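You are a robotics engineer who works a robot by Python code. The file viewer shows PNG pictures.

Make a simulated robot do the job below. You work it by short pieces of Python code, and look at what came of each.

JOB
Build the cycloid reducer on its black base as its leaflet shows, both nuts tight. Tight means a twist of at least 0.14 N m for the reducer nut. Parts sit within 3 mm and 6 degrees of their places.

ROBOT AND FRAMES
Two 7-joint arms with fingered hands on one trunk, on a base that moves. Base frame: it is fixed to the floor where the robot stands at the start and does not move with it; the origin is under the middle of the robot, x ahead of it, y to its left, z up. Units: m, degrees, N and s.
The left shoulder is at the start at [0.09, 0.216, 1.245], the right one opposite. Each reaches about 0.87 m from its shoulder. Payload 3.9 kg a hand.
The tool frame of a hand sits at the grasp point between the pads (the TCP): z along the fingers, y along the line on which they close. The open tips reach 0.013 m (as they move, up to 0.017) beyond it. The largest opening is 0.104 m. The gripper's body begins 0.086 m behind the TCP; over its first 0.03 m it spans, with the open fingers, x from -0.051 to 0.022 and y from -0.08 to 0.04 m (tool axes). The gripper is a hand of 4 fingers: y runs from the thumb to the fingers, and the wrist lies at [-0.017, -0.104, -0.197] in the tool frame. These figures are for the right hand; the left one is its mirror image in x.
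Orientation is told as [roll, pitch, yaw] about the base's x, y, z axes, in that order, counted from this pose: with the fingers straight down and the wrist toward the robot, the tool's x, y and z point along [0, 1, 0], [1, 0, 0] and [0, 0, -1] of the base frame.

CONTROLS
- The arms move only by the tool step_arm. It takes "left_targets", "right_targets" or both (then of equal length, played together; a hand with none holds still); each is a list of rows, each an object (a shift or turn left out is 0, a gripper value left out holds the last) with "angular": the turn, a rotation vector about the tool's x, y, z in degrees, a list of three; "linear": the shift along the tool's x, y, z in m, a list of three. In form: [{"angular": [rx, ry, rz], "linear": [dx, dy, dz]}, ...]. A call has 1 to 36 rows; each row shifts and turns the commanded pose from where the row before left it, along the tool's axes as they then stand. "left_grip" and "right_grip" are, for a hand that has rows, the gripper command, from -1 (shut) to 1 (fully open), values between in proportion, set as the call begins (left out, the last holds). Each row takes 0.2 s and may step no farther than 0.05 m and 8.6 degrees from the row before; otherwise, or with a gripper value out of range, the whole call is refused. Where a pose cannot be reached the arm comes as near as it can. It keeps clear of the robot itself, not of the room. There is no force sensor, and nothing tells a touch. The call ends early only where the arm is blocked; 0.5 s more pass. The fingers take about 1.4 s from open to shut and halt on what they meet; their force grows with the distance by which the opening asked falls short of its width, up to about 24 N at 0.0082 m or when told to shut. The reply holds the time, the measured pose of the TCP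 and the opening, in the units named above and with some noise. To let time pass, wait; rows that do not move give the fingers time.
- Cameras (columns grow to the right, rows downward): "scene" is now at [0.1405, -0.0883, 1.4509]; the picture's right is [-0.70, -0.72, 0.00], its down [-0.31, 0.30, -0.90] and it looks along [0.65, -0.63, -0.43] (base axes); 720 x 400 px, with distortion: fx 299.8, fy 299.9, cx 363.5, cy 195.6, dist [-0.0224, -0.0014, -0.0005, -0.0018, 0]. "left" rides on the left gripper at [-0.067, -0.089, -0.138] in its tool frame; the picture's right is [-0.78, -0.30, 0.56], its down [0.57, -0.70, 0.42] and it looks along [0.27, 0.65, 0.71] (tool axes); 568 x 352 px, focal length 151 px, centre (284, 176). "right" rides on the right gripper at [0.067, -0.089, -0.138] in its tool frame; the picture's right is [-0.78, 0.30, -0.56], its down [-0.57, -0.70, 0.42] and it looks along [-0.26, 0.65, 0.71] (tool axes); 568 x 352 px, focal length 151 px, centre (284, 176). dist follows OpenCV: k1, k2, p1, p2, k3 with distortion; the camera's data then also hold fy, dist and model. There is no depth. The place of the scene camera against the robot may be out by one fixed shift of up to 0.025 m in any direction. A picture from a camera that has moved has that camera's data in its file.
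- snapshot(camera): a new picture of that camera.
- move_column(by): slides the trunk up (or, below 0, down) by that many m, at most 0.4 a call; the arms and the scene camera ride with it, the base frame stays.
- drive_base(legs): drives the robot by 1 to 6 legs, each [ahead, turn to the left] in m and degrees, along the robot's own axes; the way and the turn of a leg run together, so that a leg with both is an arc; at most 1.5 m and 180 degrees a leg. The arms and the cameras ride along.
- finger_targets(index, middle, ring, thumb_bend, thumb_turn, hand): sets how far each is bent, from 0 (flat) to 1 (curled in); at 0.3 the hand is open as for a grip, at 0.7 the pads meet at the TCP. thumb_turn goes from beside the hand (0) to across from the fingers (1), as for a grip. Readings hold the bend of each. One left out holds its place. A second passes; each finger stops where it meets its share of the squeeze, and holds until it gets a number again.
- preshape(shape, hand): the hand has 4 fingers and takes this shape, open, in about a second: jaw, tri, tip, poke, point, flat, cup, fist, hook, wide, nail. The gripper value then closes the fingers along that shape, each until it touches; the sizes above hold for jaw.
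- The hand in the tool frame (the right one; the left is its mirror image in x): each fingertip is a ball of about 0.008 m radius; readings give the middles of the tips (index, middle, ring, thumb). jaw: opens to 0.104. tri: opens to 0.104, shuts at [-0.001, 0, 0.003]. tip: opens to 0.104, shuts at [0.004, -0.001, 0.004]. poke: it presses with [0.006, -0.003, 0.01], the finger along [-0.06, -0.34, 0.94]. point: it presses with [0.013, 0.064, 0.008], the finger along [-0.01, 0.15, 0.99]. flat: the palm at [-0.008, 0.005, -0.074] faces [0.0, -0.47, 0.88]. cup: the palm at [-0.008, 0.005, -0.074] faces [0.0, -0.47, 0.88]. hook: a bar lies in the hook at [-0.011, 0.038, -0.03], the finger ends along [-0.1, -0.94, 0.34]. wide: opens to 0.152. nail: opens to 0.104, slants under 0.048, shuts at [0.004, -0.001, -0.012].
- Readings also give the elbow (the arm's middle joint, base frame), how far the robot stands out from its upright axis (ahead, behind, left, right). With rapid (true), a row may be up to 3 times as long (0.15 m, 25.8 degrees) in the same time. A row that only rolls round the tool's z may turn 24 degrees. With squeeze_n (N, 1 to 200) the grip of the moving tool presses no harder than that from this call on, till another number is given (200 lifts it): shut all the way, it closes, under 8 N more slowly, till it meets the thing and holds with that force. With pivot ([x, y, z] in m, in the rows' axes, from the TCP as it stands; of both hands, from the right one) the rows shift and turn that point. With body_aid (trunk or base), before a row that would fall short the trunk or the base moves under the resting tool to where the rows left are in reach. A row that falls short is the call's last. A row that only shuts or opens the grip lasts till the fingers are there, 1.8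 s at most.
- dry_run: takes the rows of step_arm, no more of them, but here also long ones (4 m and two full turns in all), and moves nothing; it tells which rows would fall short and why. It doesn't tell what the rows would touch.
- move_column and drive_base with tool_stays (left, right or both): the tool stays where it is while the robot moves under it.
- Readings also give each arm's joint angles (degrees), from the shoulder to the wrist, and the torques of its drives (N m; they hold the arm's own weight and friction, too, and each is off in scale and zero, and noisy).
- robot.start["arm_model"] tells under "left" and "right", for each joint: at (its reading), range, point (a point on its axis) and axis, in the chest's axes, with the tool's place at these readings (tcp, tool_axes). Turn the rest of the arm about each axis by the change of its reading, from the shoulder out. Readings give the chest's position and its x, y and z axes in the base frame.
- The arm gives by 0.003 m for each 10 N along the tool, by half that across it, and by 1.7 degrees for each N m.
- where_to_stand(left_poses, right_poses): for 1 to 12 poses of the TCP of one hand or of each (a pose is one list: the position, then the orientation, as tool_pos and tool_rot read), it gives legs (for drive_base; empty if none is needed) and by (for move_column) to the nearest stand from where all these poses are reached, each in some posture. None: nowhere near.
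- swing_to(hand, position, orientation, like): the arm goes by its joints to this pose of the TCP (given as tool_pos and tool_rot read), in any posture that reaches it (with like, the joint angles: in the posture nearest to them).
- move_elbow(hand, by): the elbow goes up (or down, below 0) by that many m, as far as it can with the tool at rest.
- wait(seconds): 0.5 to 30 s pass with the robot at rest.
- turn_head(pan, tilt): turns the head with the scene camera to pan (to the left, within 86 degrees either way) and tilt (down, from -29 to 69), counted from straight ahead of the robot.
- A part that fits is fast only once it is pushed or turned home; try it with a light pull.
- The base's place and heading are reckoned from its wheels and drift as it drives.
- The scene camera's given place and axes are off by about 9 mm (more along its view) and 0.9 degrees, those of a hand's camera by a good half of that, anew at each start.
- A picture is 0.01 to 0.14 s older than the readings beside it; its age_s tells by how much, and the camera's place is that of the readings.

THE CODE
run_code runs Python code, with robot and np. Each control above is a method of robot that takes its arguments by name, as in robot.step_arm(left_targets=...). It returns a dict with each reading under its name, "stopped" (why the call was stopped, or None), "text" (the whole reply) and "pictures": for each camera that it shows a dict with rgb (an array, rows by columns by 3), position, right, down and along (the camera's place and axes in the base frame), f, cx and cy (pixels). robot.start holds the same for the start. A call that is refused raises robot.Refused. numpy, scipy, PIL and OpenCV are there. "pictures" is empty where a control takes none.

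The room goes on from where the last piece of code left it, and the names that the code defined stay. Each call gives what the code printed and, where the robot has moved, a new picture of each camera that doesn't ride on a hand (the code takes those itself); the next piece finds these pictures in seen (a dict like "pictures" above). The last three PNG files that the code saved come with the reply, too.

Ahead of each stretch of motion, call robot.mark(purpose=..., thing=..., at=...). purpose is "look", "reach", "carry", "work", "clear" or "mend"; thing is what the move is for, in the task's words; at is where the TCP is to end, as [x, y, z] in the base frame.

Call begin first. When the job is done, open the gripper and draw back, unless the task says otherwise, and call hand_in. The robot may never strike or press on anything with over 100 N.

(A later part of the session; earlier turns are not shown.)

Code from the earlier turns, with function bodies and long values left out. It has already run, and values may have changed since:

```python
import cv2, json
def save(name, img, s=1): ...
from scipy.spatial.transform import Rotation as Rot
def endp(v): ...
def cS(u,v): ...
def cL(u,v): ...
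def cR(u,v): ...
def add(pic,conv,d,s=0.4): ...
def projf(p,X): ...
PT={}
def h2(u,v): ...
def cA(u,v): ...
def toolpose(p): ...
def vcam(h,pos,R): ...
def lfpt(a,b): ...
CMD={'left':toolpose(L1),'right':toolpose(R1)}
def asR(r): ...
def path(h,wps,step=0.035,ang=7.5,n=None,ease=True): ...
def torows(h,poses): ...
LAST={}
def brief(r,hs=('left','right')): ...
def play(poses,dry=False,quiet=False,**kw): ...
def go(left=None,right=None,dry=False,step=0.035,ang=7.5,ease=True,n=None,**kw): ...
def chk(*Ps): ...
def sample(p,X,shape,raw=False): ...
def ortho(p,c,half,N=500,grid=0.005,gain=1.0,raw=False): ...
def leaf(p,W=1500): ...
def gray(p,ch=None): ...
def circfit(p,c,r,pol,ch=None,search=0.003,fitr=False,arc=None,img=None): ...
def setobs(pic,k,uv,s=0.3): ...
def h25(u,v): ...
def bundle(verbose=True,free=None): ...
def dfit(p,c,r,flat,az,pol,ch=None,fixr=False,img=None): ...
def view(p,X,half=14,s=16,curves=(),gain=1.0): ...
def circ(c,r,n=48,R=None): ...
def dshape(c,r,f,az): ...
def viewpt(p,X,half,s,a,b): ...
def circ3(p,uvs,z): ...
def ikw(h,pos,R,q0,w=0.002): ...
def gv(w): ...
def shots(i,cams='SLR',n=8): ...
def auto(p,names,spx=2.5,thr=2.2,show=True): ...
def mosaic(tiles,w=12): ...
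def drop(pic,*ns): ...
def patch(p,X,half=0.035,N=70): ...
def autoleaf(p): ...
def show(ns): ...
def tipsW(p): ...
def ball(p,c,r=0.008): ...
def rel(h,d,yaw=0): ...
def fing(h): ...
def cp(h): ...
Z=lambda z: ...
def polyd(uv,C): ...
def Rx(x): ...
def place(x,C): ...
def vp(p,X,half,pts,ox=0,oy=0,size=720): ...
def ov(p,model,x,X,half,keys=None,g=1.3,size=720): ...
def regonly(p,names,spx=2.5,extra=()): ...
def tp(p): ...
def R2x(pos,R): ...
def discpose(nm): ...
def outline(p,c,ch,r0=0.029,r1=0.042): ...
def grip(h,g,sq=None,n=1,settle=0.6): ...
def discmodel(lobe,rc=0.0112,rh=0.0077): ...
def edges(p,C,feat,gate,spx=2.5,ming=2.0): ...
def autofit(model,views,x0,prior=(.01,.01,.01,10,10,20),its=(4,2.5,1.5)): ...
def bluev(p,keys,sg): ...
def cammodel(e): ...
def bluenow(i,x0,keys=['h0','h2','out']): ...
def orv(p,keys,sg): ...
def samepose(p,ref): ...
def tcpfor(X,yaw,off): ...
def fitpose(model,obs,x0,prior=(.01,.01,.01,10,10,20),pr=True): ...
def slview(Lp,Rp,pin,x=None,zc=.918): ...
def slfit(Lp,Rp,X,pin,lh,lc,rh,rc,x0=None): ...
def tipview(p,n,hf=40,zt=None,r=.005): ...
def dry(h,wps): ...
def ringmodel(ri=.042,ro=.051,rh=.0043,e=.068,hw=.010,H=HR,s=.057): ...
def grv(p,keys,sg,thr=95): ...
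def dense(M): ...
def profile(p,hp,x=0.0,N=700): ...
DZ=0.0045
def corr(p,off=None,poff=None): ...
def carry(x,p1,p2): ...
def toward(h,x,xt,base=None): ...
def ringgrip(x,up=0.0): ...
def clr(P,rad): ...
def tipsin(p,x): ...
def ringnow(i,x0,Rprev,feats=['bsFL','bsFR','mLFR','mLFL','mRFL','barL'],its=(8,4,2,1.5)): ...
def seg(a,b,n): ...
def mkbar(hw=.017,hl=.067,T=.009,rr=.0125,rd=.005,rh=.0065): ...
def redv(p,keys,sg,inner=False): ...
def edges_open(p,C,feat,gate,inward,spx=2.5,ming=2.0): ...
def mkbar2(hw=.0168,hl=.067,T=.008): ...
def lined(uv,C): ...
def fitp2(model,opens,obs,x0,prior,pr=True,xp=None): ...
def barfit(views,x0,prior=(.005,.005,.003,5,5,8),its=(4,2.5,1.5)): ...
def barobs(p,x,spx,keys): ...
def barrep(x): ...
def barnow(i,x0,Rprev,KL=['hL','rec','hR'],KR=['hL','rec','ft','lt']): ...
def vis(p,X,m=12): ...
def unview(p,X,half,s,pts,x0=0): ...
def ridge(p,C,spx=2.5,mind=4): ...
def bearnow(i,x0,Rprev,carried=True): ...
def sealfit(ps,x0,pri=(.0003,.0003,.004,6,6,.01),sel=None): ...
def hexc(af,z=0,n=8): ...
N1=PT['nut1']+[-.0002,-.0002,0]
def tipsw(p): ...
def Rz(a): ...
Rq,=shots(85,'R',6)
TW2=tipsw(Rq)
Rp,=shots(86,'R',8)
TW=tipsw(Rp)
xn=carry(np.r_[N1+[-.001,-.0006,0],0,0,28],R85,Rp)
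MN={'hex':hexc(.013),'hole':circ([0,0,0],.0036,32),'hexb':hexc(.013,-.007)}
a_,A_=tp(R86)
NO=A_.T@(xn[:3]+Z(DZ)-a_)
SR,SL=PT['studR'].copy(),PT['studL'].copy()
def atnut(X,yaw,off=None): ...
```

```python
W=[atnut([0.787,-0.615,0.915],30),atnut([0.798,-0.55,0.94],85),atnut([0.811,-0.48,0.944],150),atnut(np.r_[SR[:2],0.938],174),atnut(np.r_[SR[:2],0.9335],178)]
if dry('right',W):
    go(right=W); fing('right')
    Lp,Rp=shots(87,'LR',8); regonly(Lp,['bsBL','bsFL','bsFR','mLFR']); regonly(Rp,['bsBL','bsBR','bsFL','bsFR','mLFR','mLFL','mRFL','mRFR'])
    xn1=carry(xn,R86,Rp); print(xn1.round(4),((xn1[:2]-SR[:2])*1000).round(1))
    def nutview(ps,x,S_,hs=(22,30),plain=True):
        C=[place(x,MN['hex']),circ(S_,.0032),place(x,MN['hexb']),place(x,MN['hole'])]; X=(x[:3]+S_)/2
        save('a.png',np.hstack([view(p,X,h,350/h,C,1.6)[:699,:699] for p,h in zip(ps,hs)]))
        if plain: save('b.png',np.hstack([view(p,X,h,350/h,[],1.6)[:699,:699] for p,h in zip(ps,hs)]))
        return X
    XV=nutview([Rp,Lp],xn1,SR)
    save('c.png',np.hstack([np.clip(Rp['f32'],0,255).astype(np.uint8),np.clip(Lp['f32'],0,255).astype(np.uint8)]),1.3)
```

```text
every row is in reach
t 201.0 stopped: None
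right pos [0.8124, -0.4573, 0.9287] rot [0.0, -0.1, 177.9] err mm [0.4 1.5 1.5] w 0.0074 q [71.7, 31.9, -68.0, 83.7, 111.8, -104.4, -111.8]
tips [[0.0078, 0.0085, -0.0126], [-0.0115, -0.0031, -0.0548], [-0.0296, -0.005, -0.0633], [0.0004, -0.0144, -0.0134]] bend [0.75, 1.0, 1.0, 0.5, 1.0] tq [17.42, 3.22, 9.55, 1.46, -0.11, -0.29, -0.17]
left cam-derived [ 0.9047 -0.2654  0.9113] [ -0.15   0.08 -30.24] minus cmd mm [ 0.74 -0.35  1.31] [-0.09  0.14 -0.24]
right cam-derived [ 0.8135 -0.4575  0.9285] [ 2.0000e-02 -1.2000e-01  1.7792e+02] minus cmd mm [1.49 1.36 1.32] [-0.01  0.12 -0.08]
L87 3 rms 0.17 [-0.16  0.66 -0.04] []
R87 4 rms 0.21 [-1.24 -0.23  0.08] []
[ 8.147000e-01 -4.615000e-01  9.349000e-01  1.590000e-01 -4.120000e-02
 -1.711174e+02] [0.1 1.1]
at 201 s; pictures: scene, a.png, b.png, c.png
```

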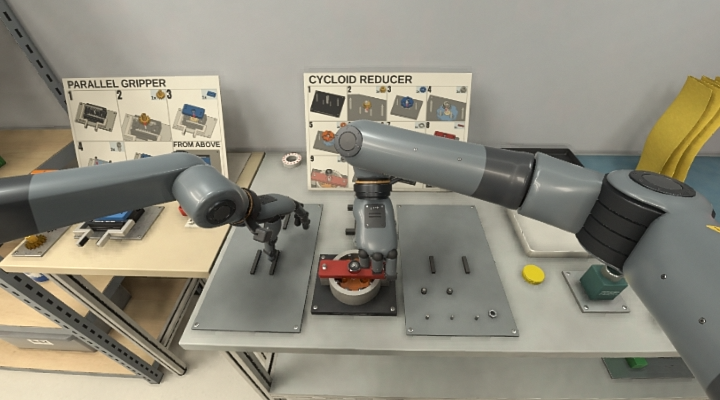

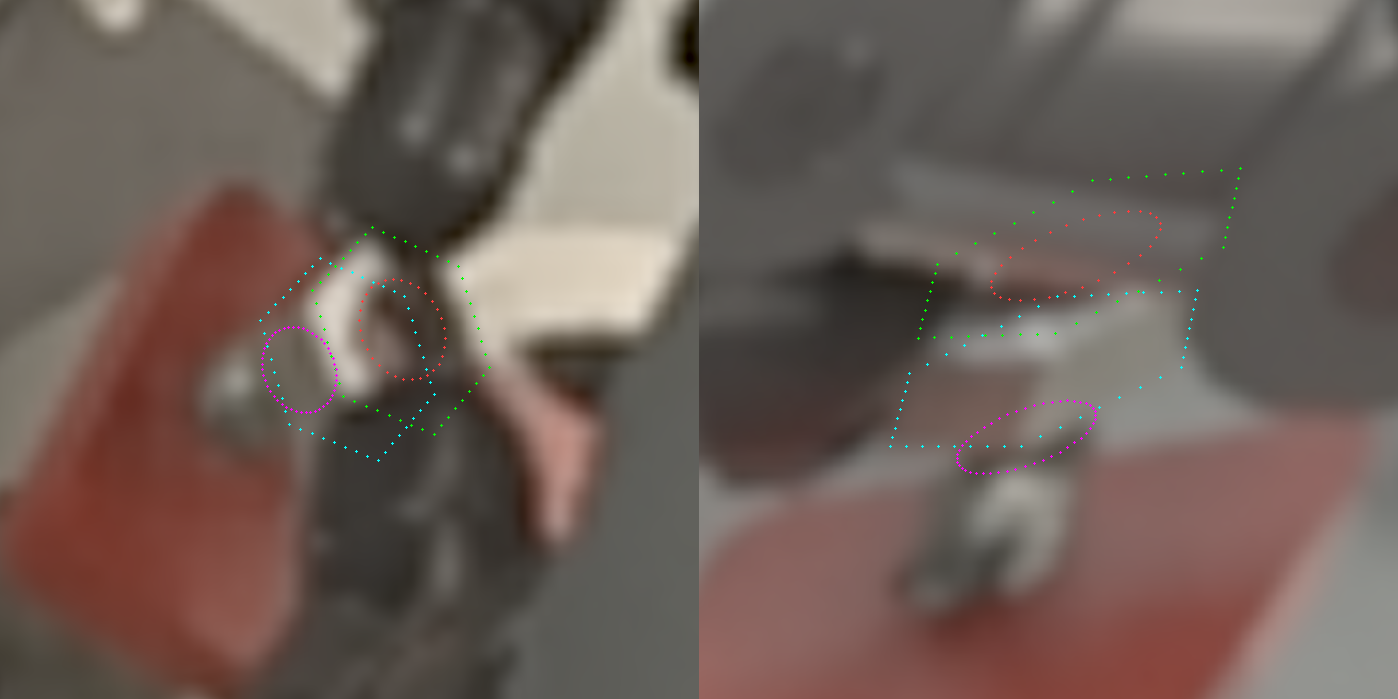

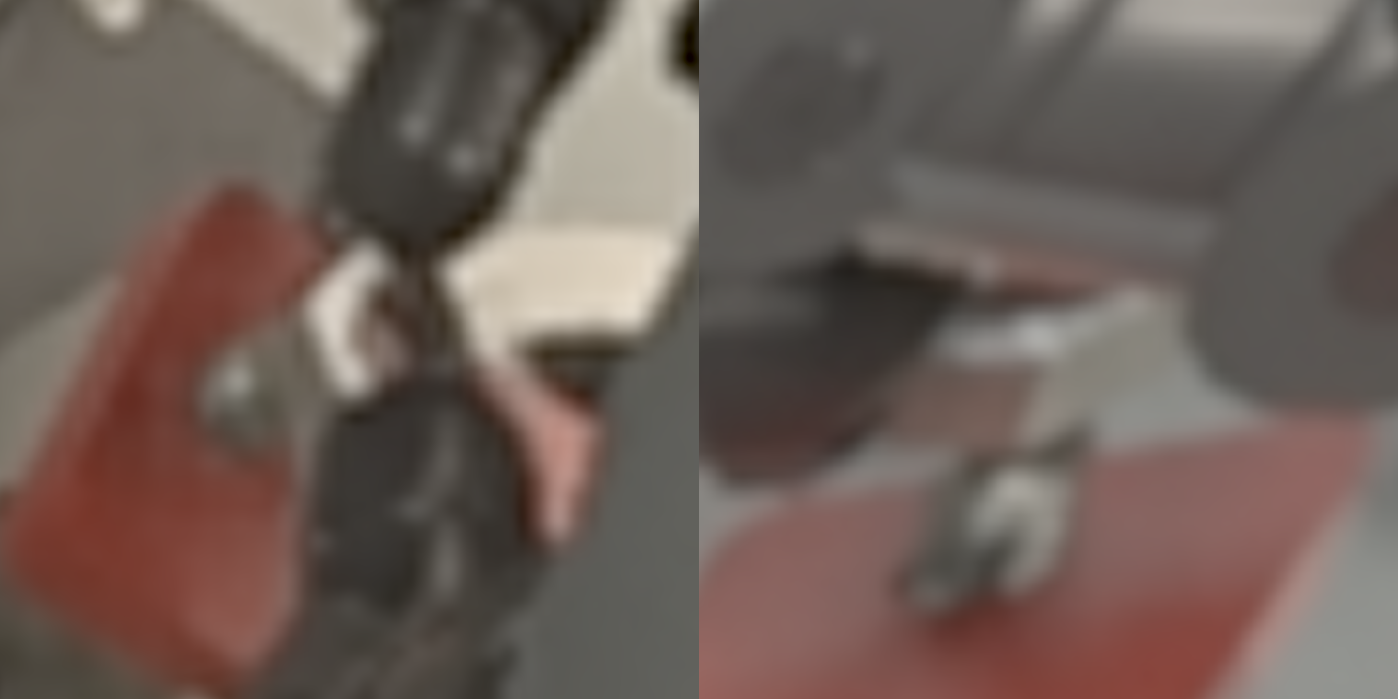

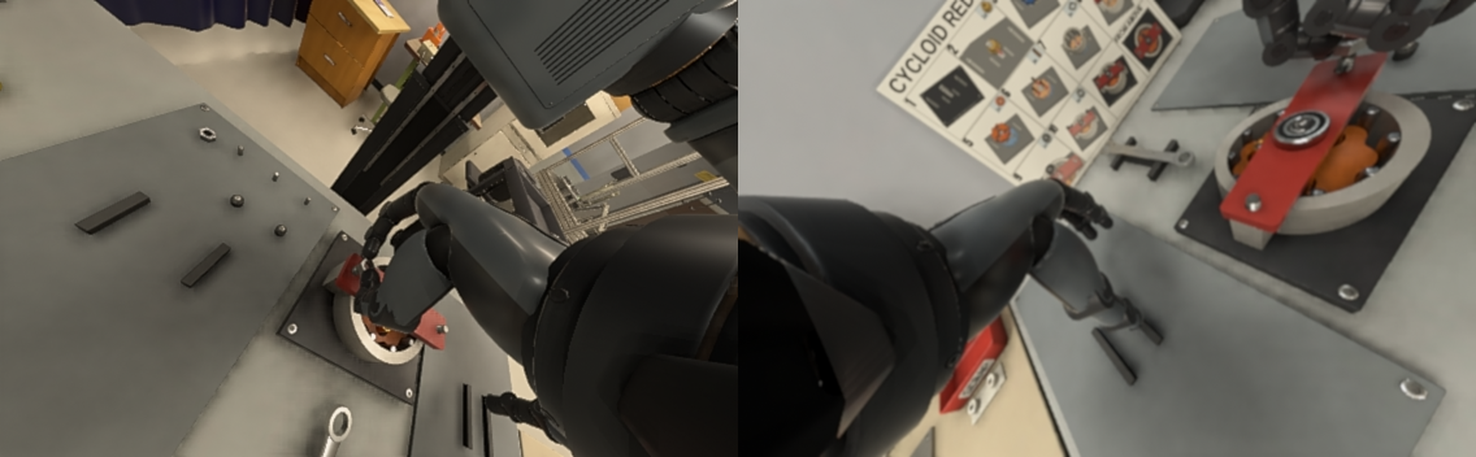

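```python
def cview(p,X,half,size=460,curves=(),lo=None,hi=None):
    s=size/2/half; q=corr(p); u,v=projf(q,np.array(X,float))[0]; t=(np.arange(size)+.5)/s-half; U,V=np.meshgrid(u+t,v+t)
    im=cv2.remap(p['f32'],U.astype(np.float32),V.astype(np.float32),cv2.INTER_LANCZOS4); im=np.sqrt(np.clip(im,0,255)); c=im[size//4:-size//4,size//4:-size//4]
    a,b=np.percentile(c,1),np.percentile(c,99.5); im=np.ascontiguousarray(np.clip((im-a)/(b-a)*255,0,255).astype(np.uint8))
    cols=[(0,255,0),(255,0,255),(0,255,255),(255,60,60),(255,255,0)]
    for i,C in enumerate(curves):
        for a,b in (projf(q,C)-[u,v]+half)*s-.5: cv2.circle(im,(int(round(a)),int(round(b))),1,cols[i%5],-1)
    return im
x85=np.r_[N1+[-.001,-.0006,0],0,0,28]
T=[cview(p,x[:3],14) for p,x in ((R85,x85),(R86,xn),(R87,xn1))]+[cview(p,x[:3],14,curves=[place(x,MN['hex']),place(x,MN['hole']),place(x,MN['hexb'])]) for p,x in ((R85,x85),(R86,xn),(R87,xn1))]
save('a.png',mosaic(T,3))
save('b.png',np.hstack([cview(L87,xn1[:3],60,700),cview(L87,xn1[:3]-[0,0,.004],22,700)]))
```

```text
at 201 s; pictures: a.png, b.png
```

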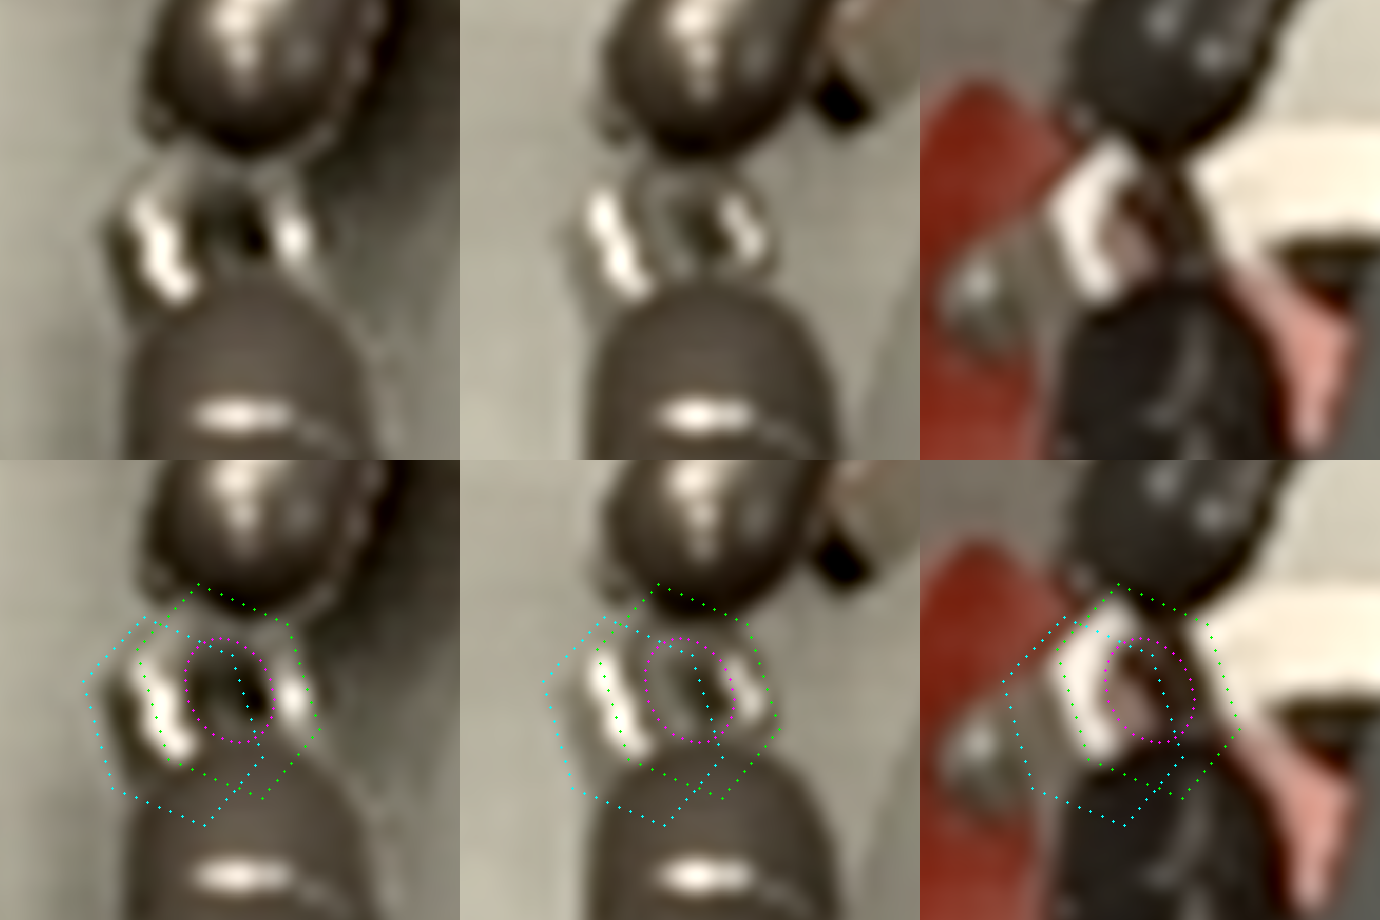

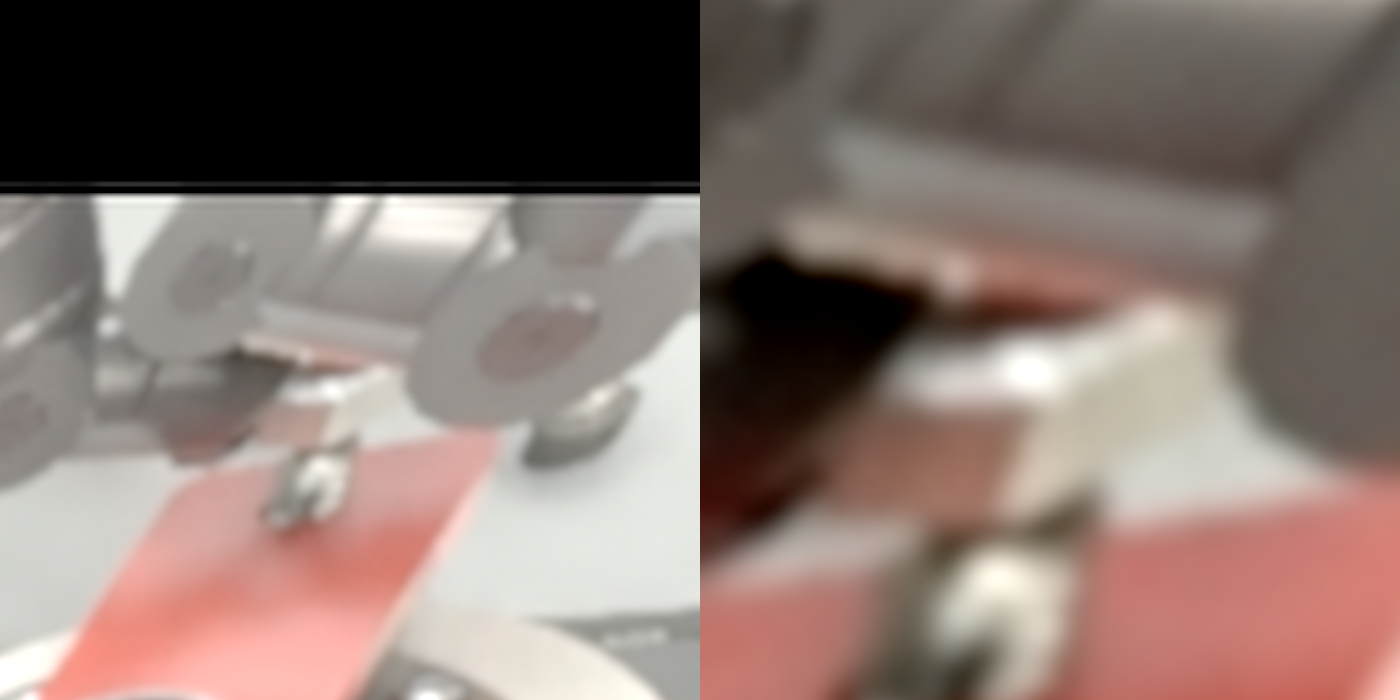

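```python
def nutnow(i,x0,Rprev,S_,hs=(16,24),n=6):
    Lp,Rp=shots(i,'LR',n); regonly(Lp,['bsBL','bsFL','bsFR','mLFR']); regonly(Rp,['bsBL','bsBR','bsFL','bsFR','mLFR','mLFL','mRFL','mRFR'])
    x=carry(x0,Rprev,Rp); print('nut',x.round(4),'off',((x[:2]-S_[:2])*1000).round(1))
    C=[place(x,MN['hex']),circ(S_,.0032),place(x,MN['hexb']),place(x,MN['hole'])]; X=(x[:3]+S_)/2
    save('a.png',mosaic([cview(p,X,h,480,c) for c in ([],C) for p,h in zip((Rp,Lp),hs)],2)); return x
MN={'hex':hexc(.013),'hole':circ([0,0,0],.0036,32),'hexb':hexc(.013,-.0065)}
xn1[2]-=.0005
go(right=[rel('right',[-.0003,-.001,-.0042])],n=3); fing('right')
xn2=nutnow(88,xn1,R87,SR)
```

```text
t 201.8 stopped: None
right pos [0.8136, -0.4594, 0.9262] rot [0.0, -0.1, 177.8] err mm [1.9 0.4 3.2] w 0.0074 q [71.3, 31.9, -68.1, 83.6, 111.4, -104.2, -112.1]
tips [[0.0078, 0.0085, -0.0126], [-0.0115, -0.0031, -0.0548], [-0.0296, -0.005, -0.0633], [0.0004, -0.0144, -0.0134]] bend [0.75, 1.0, 1.0, 0.5, 1.0] tq [17.61, 2.85, 9.8, 1.65, -0.13, -0.39, -0.14]
left cam-derived [ 0.9039 -0.2651  0.91  ] [ -0.21   0.31 -30.18] minus cmd mm [-0.13 -0.08 -0.02] [-0.02  0.37 -0.18]
right cam-derived [ 0.8127 -0.4602  0.925 ] [ 1.0000e-02 -2.5000e-01  1.7788e+02] minus cmd mm [ 1.05 -0.34  2.02] [ 0.    0.25 -0.12]
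L88 3 rms 0.16 [ 0.33  0.39 -0.  ] []
R88 3 rms 0.15 [-0.31  0.33  0.  ] []
nut [ 8.150000e-01 -4.635000e-01  9.308000e-01  1.998000e-01  5.500000e-02
 -1.711889e+02] off [ 0.4 -1. ]
at 202 s; pictures: scene, a.png
```

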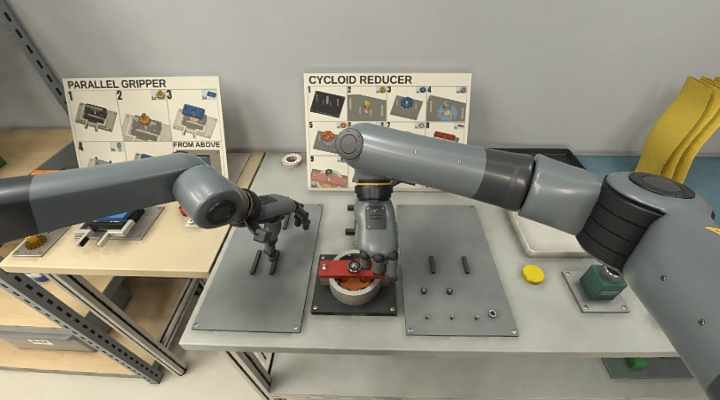

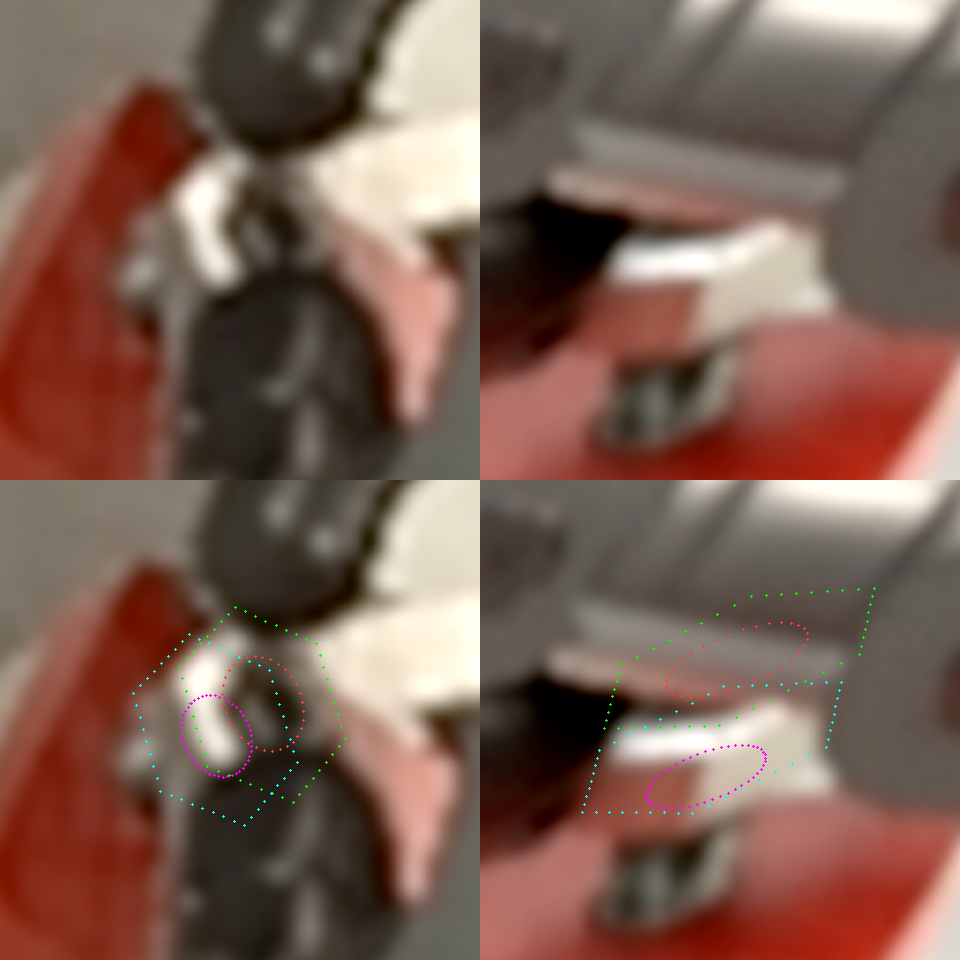

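```python
xn2[2]-=.0014
go(right=[rel('right',[-.0003,.0007,-.001]),rel('right',[-.0003,.0007,-.003])],n=3); fing('right')
xn3=nutnow(89,xn2,R88,SR)
```

```text
t 202.7 stopped: None
right pos [0.8128, -0.458, 0.923] rot [0.0, -0.1, 177.8] err mm [1.4 1.1 3. ] w 0.0074 q [71.1, 31.7, -68.2, 83.4, 111.1, -104.0, -112.1]
tips [[0.0078, 0.0085, -0.0126], [-0.0115, -0.0031, -0.0548], [-0.0296, -0.005, -0.0633], [0.0004, -0.0144, -0.0134]] bend [0.75, 1.0, 1.0, 0.5, 1.0] tq [17.72, 2.37, 9.86, 1.59, -0.13, -0.27, -0.14]
left cam-derived [ 0.9039 -0.2651  0.91  ] [ -0.2    0.31 -30.18] minus cmd mm [-0.12 -0.06 -0.01] [-0.02  0.37 -0.18]
right cam-derived [ 0.8132 -0.4565  0.9228] [-9.000e-02 -3.000e-01  1.778e+02] minus cmd mm [1.83 2.61 2.81] [ 0.1  0.3 -0.2]
L89 3 rms 0.17 [ 0.4   0.44 -0.03] []
R89 4 rms 0.27 [-1.05 -1.89 -0.5 ] []
nut [ 8.147000e-01 -4.623000e-01  9.267000e-01  2.281000e-01  1.191000e-01
 -1.712351e+02] off [0.1 0.2]
at 203 s; pictures: scene, a.png
```

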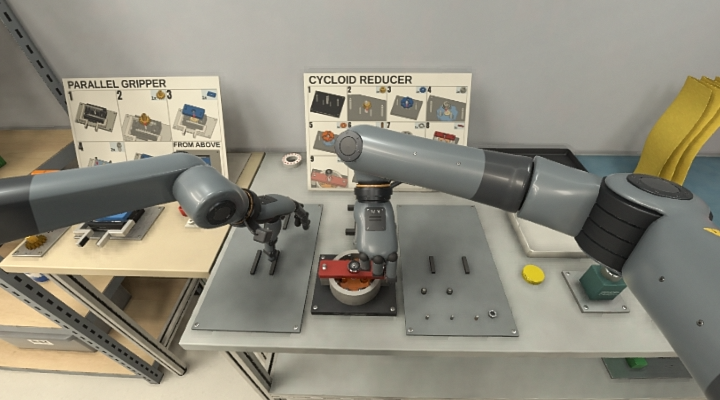

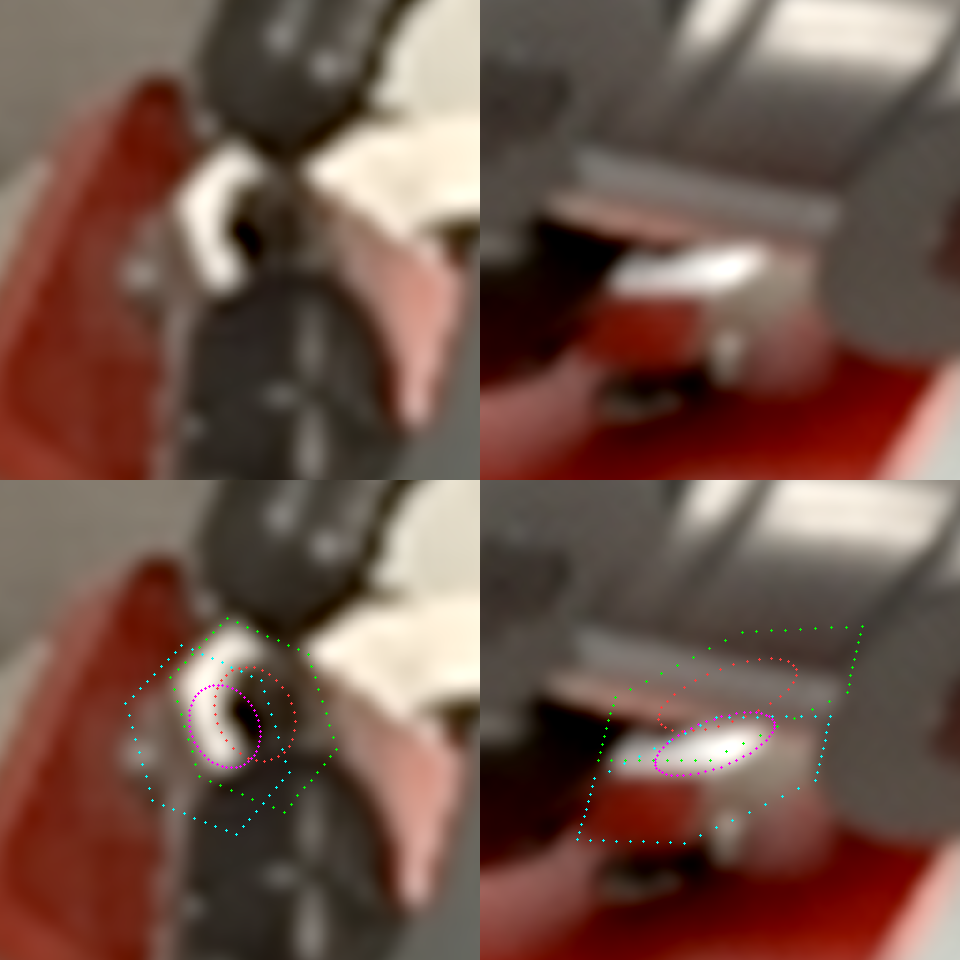

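```python
go(right=[rel('right',[0,0,-.0025])],n=2); fing('right')
xn4=nutnow(90,xn3,R89,SR)
```

```text
t 203.5 stopped: None
right pos [0.812, -0.4583, 0.9213] rot [0.0, -0.1, 177.8] err mm [0.6 0.8 3.8] w 0.0077 q [71.0, 31.6, -68.3, 83.3, 110.9, -103.9, -112.3]
tips [[0.0078, 0.0085, -0.0126], [-0.0115, -0.0031, -0.0548], [-0.0296, -0.005, -0.0633], [0.0004, -0.0144, -0.0134]] bend [0.75, 1.0, 1.0, 0.5, 1.0] tq [16.93, 3.1, 9.38, 1.81, -0.22, -0.02, -0.16]
left cam-derived [ 0.9036 -0.2652  0.9101] [ -0.19   0.29 -30.18] minus cmd mm [-0.38 -0.17  0.12] [-0.02  0.35 -0.18]
right cam-derived [ 0.8125 -0.4593  0.9206] [ 3.0000e-02 -2.0000e-01  1.7786e+02] minus cmd mm [ 1.08 -0.16  3.13] [-0.02  0.2  -0.14]
L90 3 rms 0.17 [0.39 0.4  0.01] []
R90 3 rms 0.18 [-0.52  0.32 -0.  ] []
nut [ 8.145000e-01 -4.627000e-01  9.251000e-01  1.757000e-01  1.870000e-02
 -1.712089e+02] off [-0.1 -0.1]
at 204 s; pictures: scene, a.png
```

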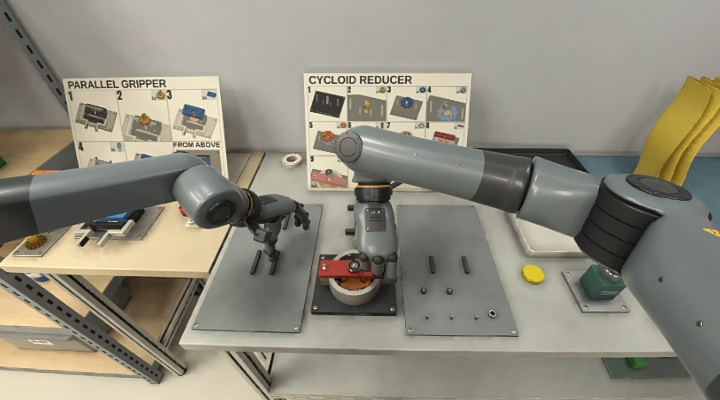

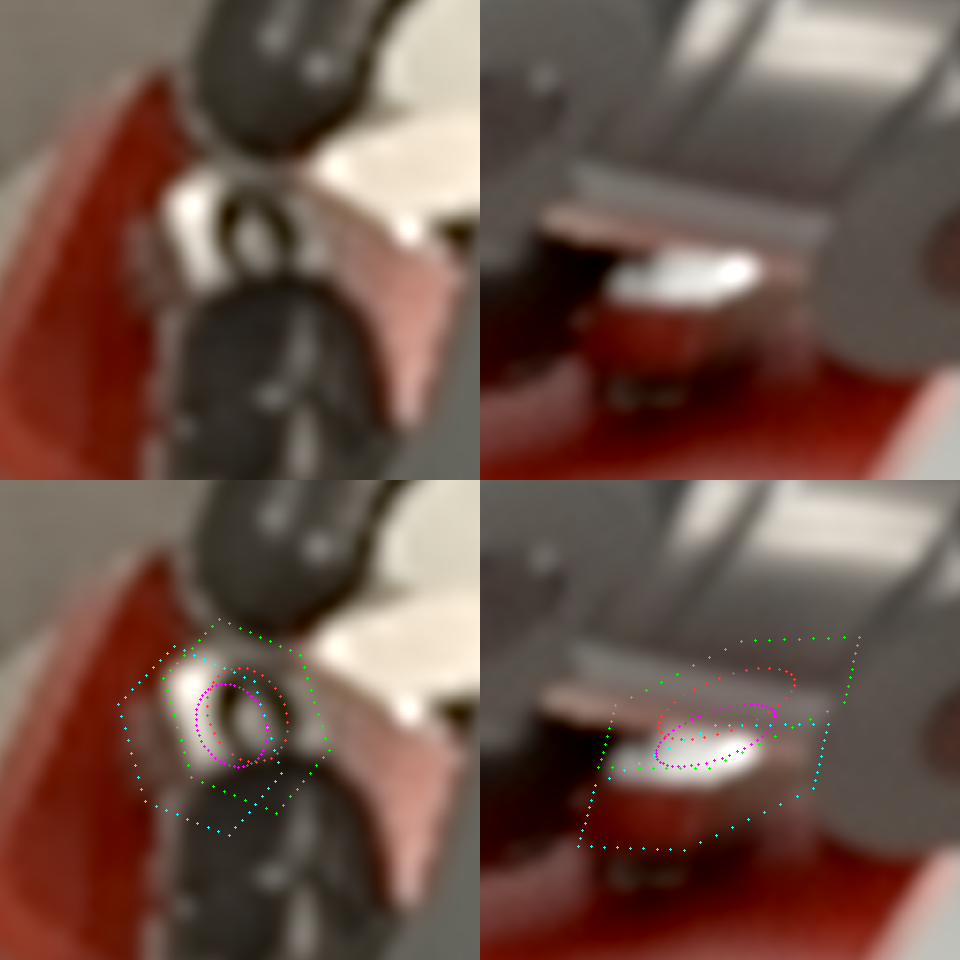

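```python
def roll(deg,per=12,piv=None,dry=False,h='right',pre=(),post=(),quiet=False,**kw):
    """clockwise from above for deg>0, about the tool point piv"""
    piv=NO if piv is None else np.array(piv); N=int(np.ceil(abs(deg)/per+1)); w=np.ones(N)
    if N>=4: w[0]=.5; w[-1]=.5
    rows=[{'linear':list(map(float,l))} for l in pre]+[{'angular':[0,0,float(a)]} for a in w/w.sum()*deg]+[{'linear':list(map(float,l))} for l in post]
    args={h+'_targets':rows,'pivot':list(map(float,piv))}
    if dry: print(robot.dry_run(**args)['text'].split('\n')[0]); return
    r=robot.step_arm(**args,**kw); LAST.update(r); p,R=CMD[h]; c=p+R@piv
    for row in rows:
        c=c+R@np.array(row.get('linear',[0,0,0])); R=R@Rot.from_rotvec(np.radians(row.get('angular',[0,0,0]))).as_matrix()
    CMD[h]=(c-R@piv,R)
    if not quiet or r['stopped']: brief(r,[h]); fing(h)
    return r
try: roll(180,dry=True)
except Exception as e: print(e)
robot.mark(purpose='work',thing='first nut',at=list(map(float,CMD['right'][0])))
roll(180,12,squeeze_n=7)
xn5=nutnow(91,xn4,R90,SR)
```

```text
every row is in reach
t 207.2 stopped: None
right pos [0.8176, -0.4664, 0.922] rot [0.1, -0.2, -2.4] err mm [1.  0.2 4.5] w 0.0078 q [43.5, 46.8, -68.2, 127.6, 19.5, -88.1, 84.9]
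tips [[0.0078, 0.0085, -0.0126], [-0.011, -0.0017, -0.0569], [-0.0299, -0.004, -0.0628], [0.0004, -0.0144, -0.0134]] bend [0.75, 1.0, 1.0, 0.5, 1.0] tq [11.66, 0.98, 7.48, 4.71, -0.8, 0.04, -0.13]
left cam-derived [ 0.9038 -0.2653  0.91  ] [ -0.19   0.31 -30.19] minus cmd mm [-0.22 -0.27 -0.01] [-0.01  0.37 -0.19]
right cam-derived [ 0.8169 -0.466   0.9203] [ 0.11 -0.12 -2.24] minus cmd mm [0.3  0.55 2.89] [ 0.11 -0.12 -0.24]
L91 3 rms 0.17 [ 0.43  0.43 -0.02] []
R91 6 rms 0.57 [ 0.33  0.42 -0.22] [('bsBR', [-1.7, -0.9])]
nut [ 0.8147 -0.4618  0.9246 -0.0568  0.0786  8.7447] off [0.1 0.8]
at 207 s; pictures: scene, a.png
```

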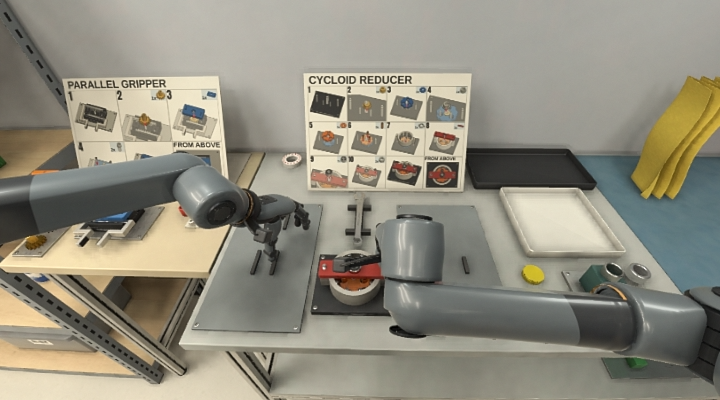

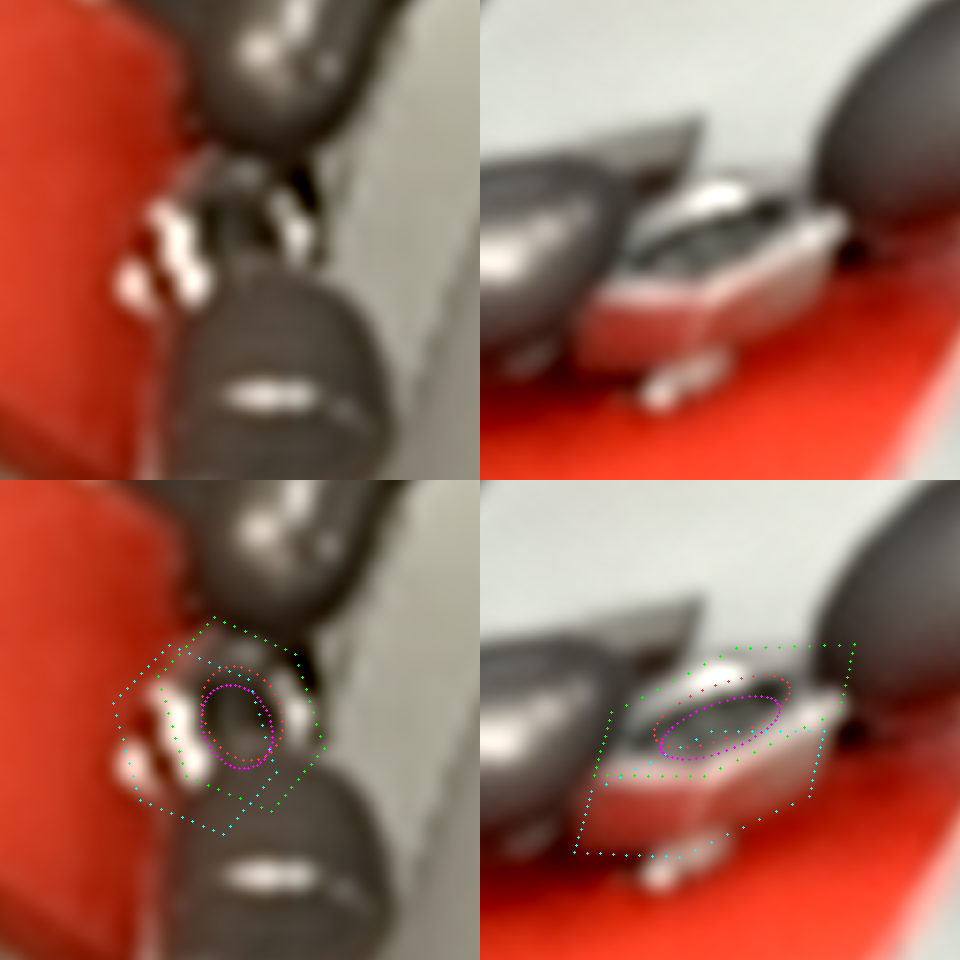

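```python
print([ (j['range']) for j in robot.start['arm_model']['right']['joints']] if 'joints' in robot.start['arm_model']['right'] else robot.start['arm_model']['right'])
print(LAST["right joints allow a turn about the tool's z of"])
for d in (30,45,60,-210,-225,-240): print(d,end=' '); roll(d,20,dry=True)
X=np.r_[SR[:2],.921]
save('a.png',np.hstack([cview(p,X,22,480,[circ(np.r_[SR[:2],.9131],.004)]) for p in (L89,L90,L91)]))
```

```text
{'at': [-6.5, 57.38, 49.71, 132.31, 74.69, -106.12, 14.8], 'range': [[-66.0, 170.0], [-23.0, 147.0], [-147.0, 147.0], [2.0, 144.0], [-164.0, 164.0], [-115.0, 115.0], [-172.0, 172.0]], 'point': [[0.0698, -0.1534, 0.0001], [0.0675, -0.2229, 0.0002], [0.06, -0.2958, -0.0461], [0.0633, -0.4789, -0.1373], [0.138, -0.4794, -0.0525], [0.2838, -0.4821, 0.138], [0.3169, -0.4821, 0.094]], 'axis': [[0.0, -0.9553, 0.2956], [-0.9936, 0.0335, 0.1081], [-0.0864, -0.8409, -0.5342], [-0.7106, -0.3238, 0.6246], [0.5746, 0.2453, 0.7808], [0.204, -0.9668, 0.1537], [0.6019, 0.0001, -0.7986]], 'slides': [False, False, False, False, False, False, False], 'tcp': [0.3882, -0.4652, -0.0586], 'tool_axes': [[0.0, 1.0, 0.0], [1.0, 0.0, 0.0001], [0.0001, 0.0, -1.0]]}
[80.0, -250.0]
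30 every row is in reach
45 every row is in reach
60 every row is in reach
-210 every row is in reach
-225 every row is in reach
-240 every row is in reach
at 207 s; pictures: scene, a.png
```

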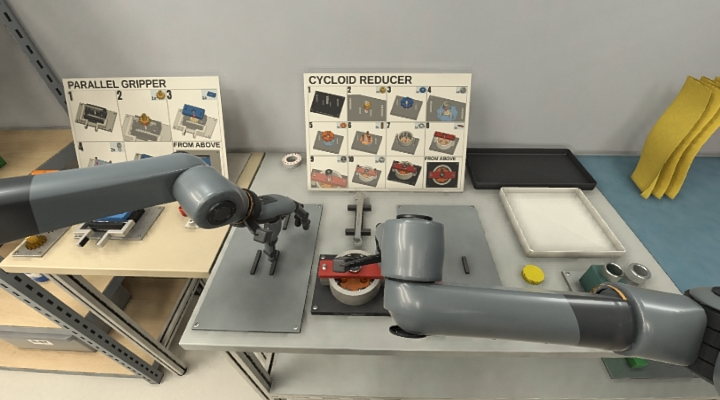

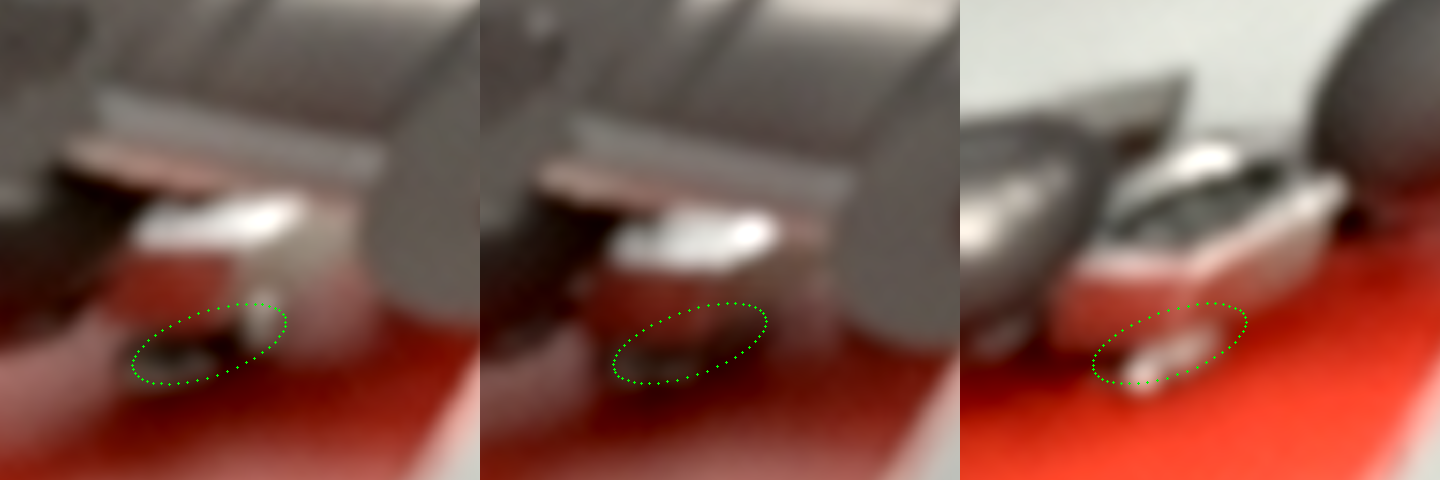

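```python
roll(30,15,quiet=True)
roll(-240,20,pre=[[0,0,0]],right_grip=gv(0.023))
xs=np.r_[SR[:2],0.9245,0,0,8.7-30]
def nutlook(i,x,S_,hs=(16,24),n=5):
    Lp,Rp=shots(i,'LR',n); regonly(Lp,['bsBL','bsFL','bsFR','mLFR']); regonly(Rp,['bsBL','bsBR','bsFL','bsFR','mLFR','mLFL','mRFL','mRFR'])
    TW=tipsw(Rp); d=TW[0]-TW[1]; print('tips mid - nut top',((TW.mean(0)-x[:3])*1000).round(1),'line',np.degrees(np.arctan2(d[1],d[0])).round(1),'gap',(np.linalg.norm(d)*1000).round(1))
    C=[place(x,MN['hex']),circ(S_,.0032),place(x,MN['hexb'])]; X=S_-[0,0,.002]
    save('a.png',mosaic([cview(p,X,h,480,c) for c in ([],C) for p,h in zip((Rp,Lp),hs)],2))
nutlook(92,xs,SR)
```

```text
t 212.4 stopped: None
right pos [0.8104, -0.4602, 0.92] rot [-0.1, -0.2, -151.9] err mm [0.5 0.7 2.5] w 0.0251 q [83.1, 28.1, -84.4, 83.7, 112.8, -105.1, -137.7]
tips [[0.0091, 0.0179, -0.0118], [-0.0112, -0.0043, -0.0465], [-0.029, -0.0069, -0.0537], [-0.0002, -0.0209, -0.013]] bend [0.72, 0.93, 0.95, 0.5, 1.0] tq [17.96, 3.46, 10.16, 0.2, -0.37, -0.61, -0.08]
left cam-derived [ 0.9035 -0.2654  0.9099] [ -0.21   0.33 -30.19] minus cmd mm [-0.46 -0.38 -0.15] [-0.02  0.39 -0.19]
right cam-derived [ 0.8115 -0.4596  0.9183] [-1.1000e-01 -7.0000e-02 -1.5189e+02] minus cmd mm [1.64 1.34 0.88] [0.06 0.11 0.11]
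L92 3 rms 0.2 [0.4 0.5 0. ] []
R92 4 rms 0.5 [-1.72  0.28  0.29] [('mRFL', [0.6, 1.1])]
tips mid - nut top [-1.5  0.1  2.1] line -138.4 gap 39.9
at 212 s; pictures: scene, a.png
```

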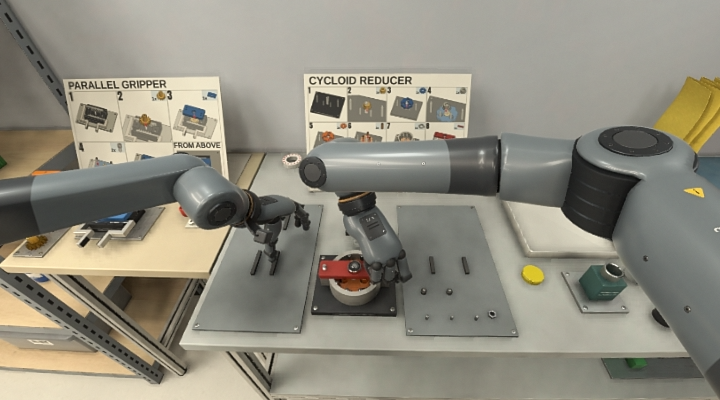

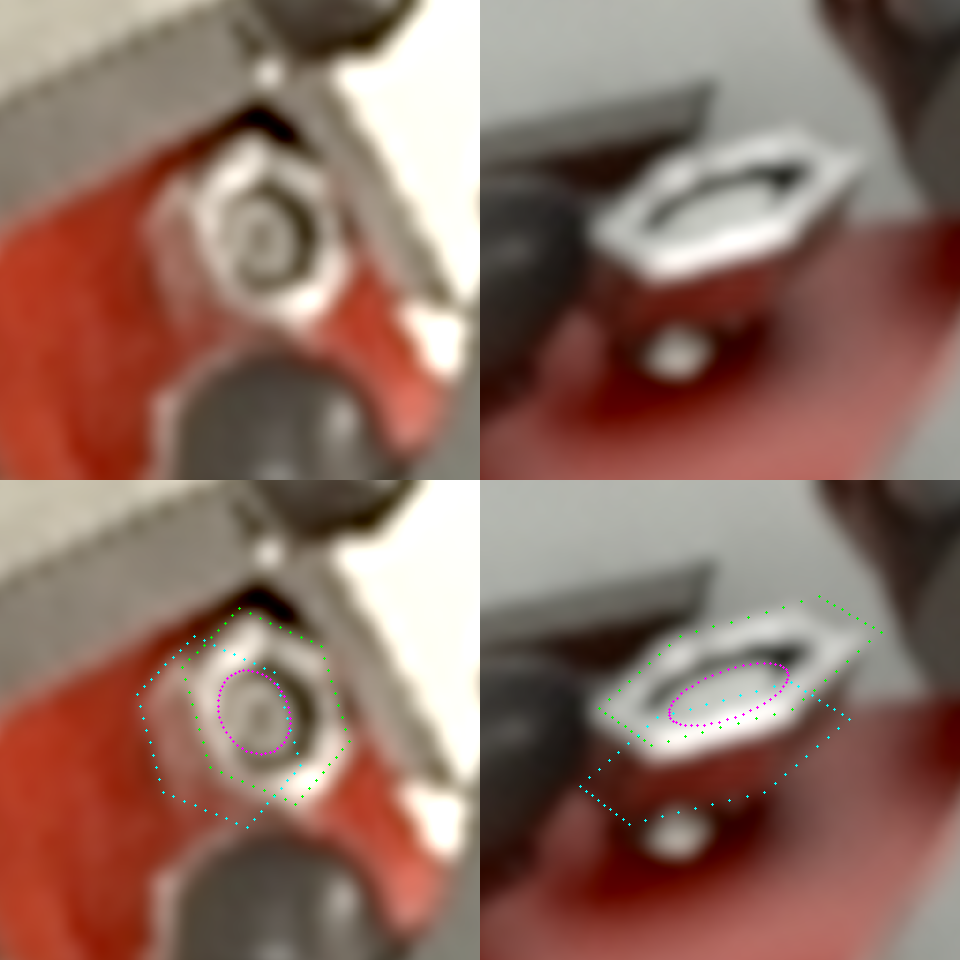

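```python
roll(240,16,pre=[[0,0,0.0012]],right_grip=gv(0.023)) if False else None
go(right=[rel('right',[0.0003,0,-.0012])],n=1,quiet=True,right_grip=-1,squeeze_n=8); fing('right')
roll(240,16,pre=[[0,0,0]])
xs=np.r_[SR[:2],0.9235,0,0,8.7-30]; nutlook(93,xs,SR)
```

```text
tips [[0.0081, 0.0119, -0.0123], [-0.0112, -0.0043, -0.0465], [-0.029, -0.0069, -0.0537], [-0.0006, -0.0174, -0.0145]] bend [0.74, 0.93, 0.95, 0.5, 1.0] tq [17.58, 3.47, 9.57, 0.14, -0.38, -0.56, -0.09]
t 217.0 stopped: None
right pos [0.8153, -0.4663, 0.9193] rot [0.4, 0.0, -32.2] err mm [0.6 1.1 3. ] w 0.0076 q [63.1, 43.1, -83.2, 123.7, 34.9, -102.6, 123.9]
tips [[0.008, 0.0087, -0.0116], [-0.0119, -0.0028, -0.0578], [-0.0295, -0.0038, -0.0653], [-0.0004, -0.0145, -0.0138]] bend [0.75, 1.0, 1.0, 0.5, 1.0] tq [14.34, 0.44, 9.23, 3.14, -1.29, -0.08, -0.14]
left cam-derived [ 0.9037 -0.2656  0.91  ] [ -0.2    0.32 -30.2 ] minus cmd mm [-0.34 -0.59 -0.03] [-0.01  0.38 -0.2 ]
right cam-derived [ 0.8148 -0.4677  0.9184] [ 3.100e-01 -1.000e-02 -3.222e+01] minus cmd mm [ 0.06 -0.32  2.11] [ 0.25 -0.17 -0.22]
L93 3 rms 0.14 [ 0.44  0.41 -0.04] []
R93 5 rms 0.29 [ 0.48  0.88 -0.04] []
tips mid - nut top [0.2 0.5 3. ] line -12.3 gap 24.8
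at 217 s; pictures: scene, a.png
```

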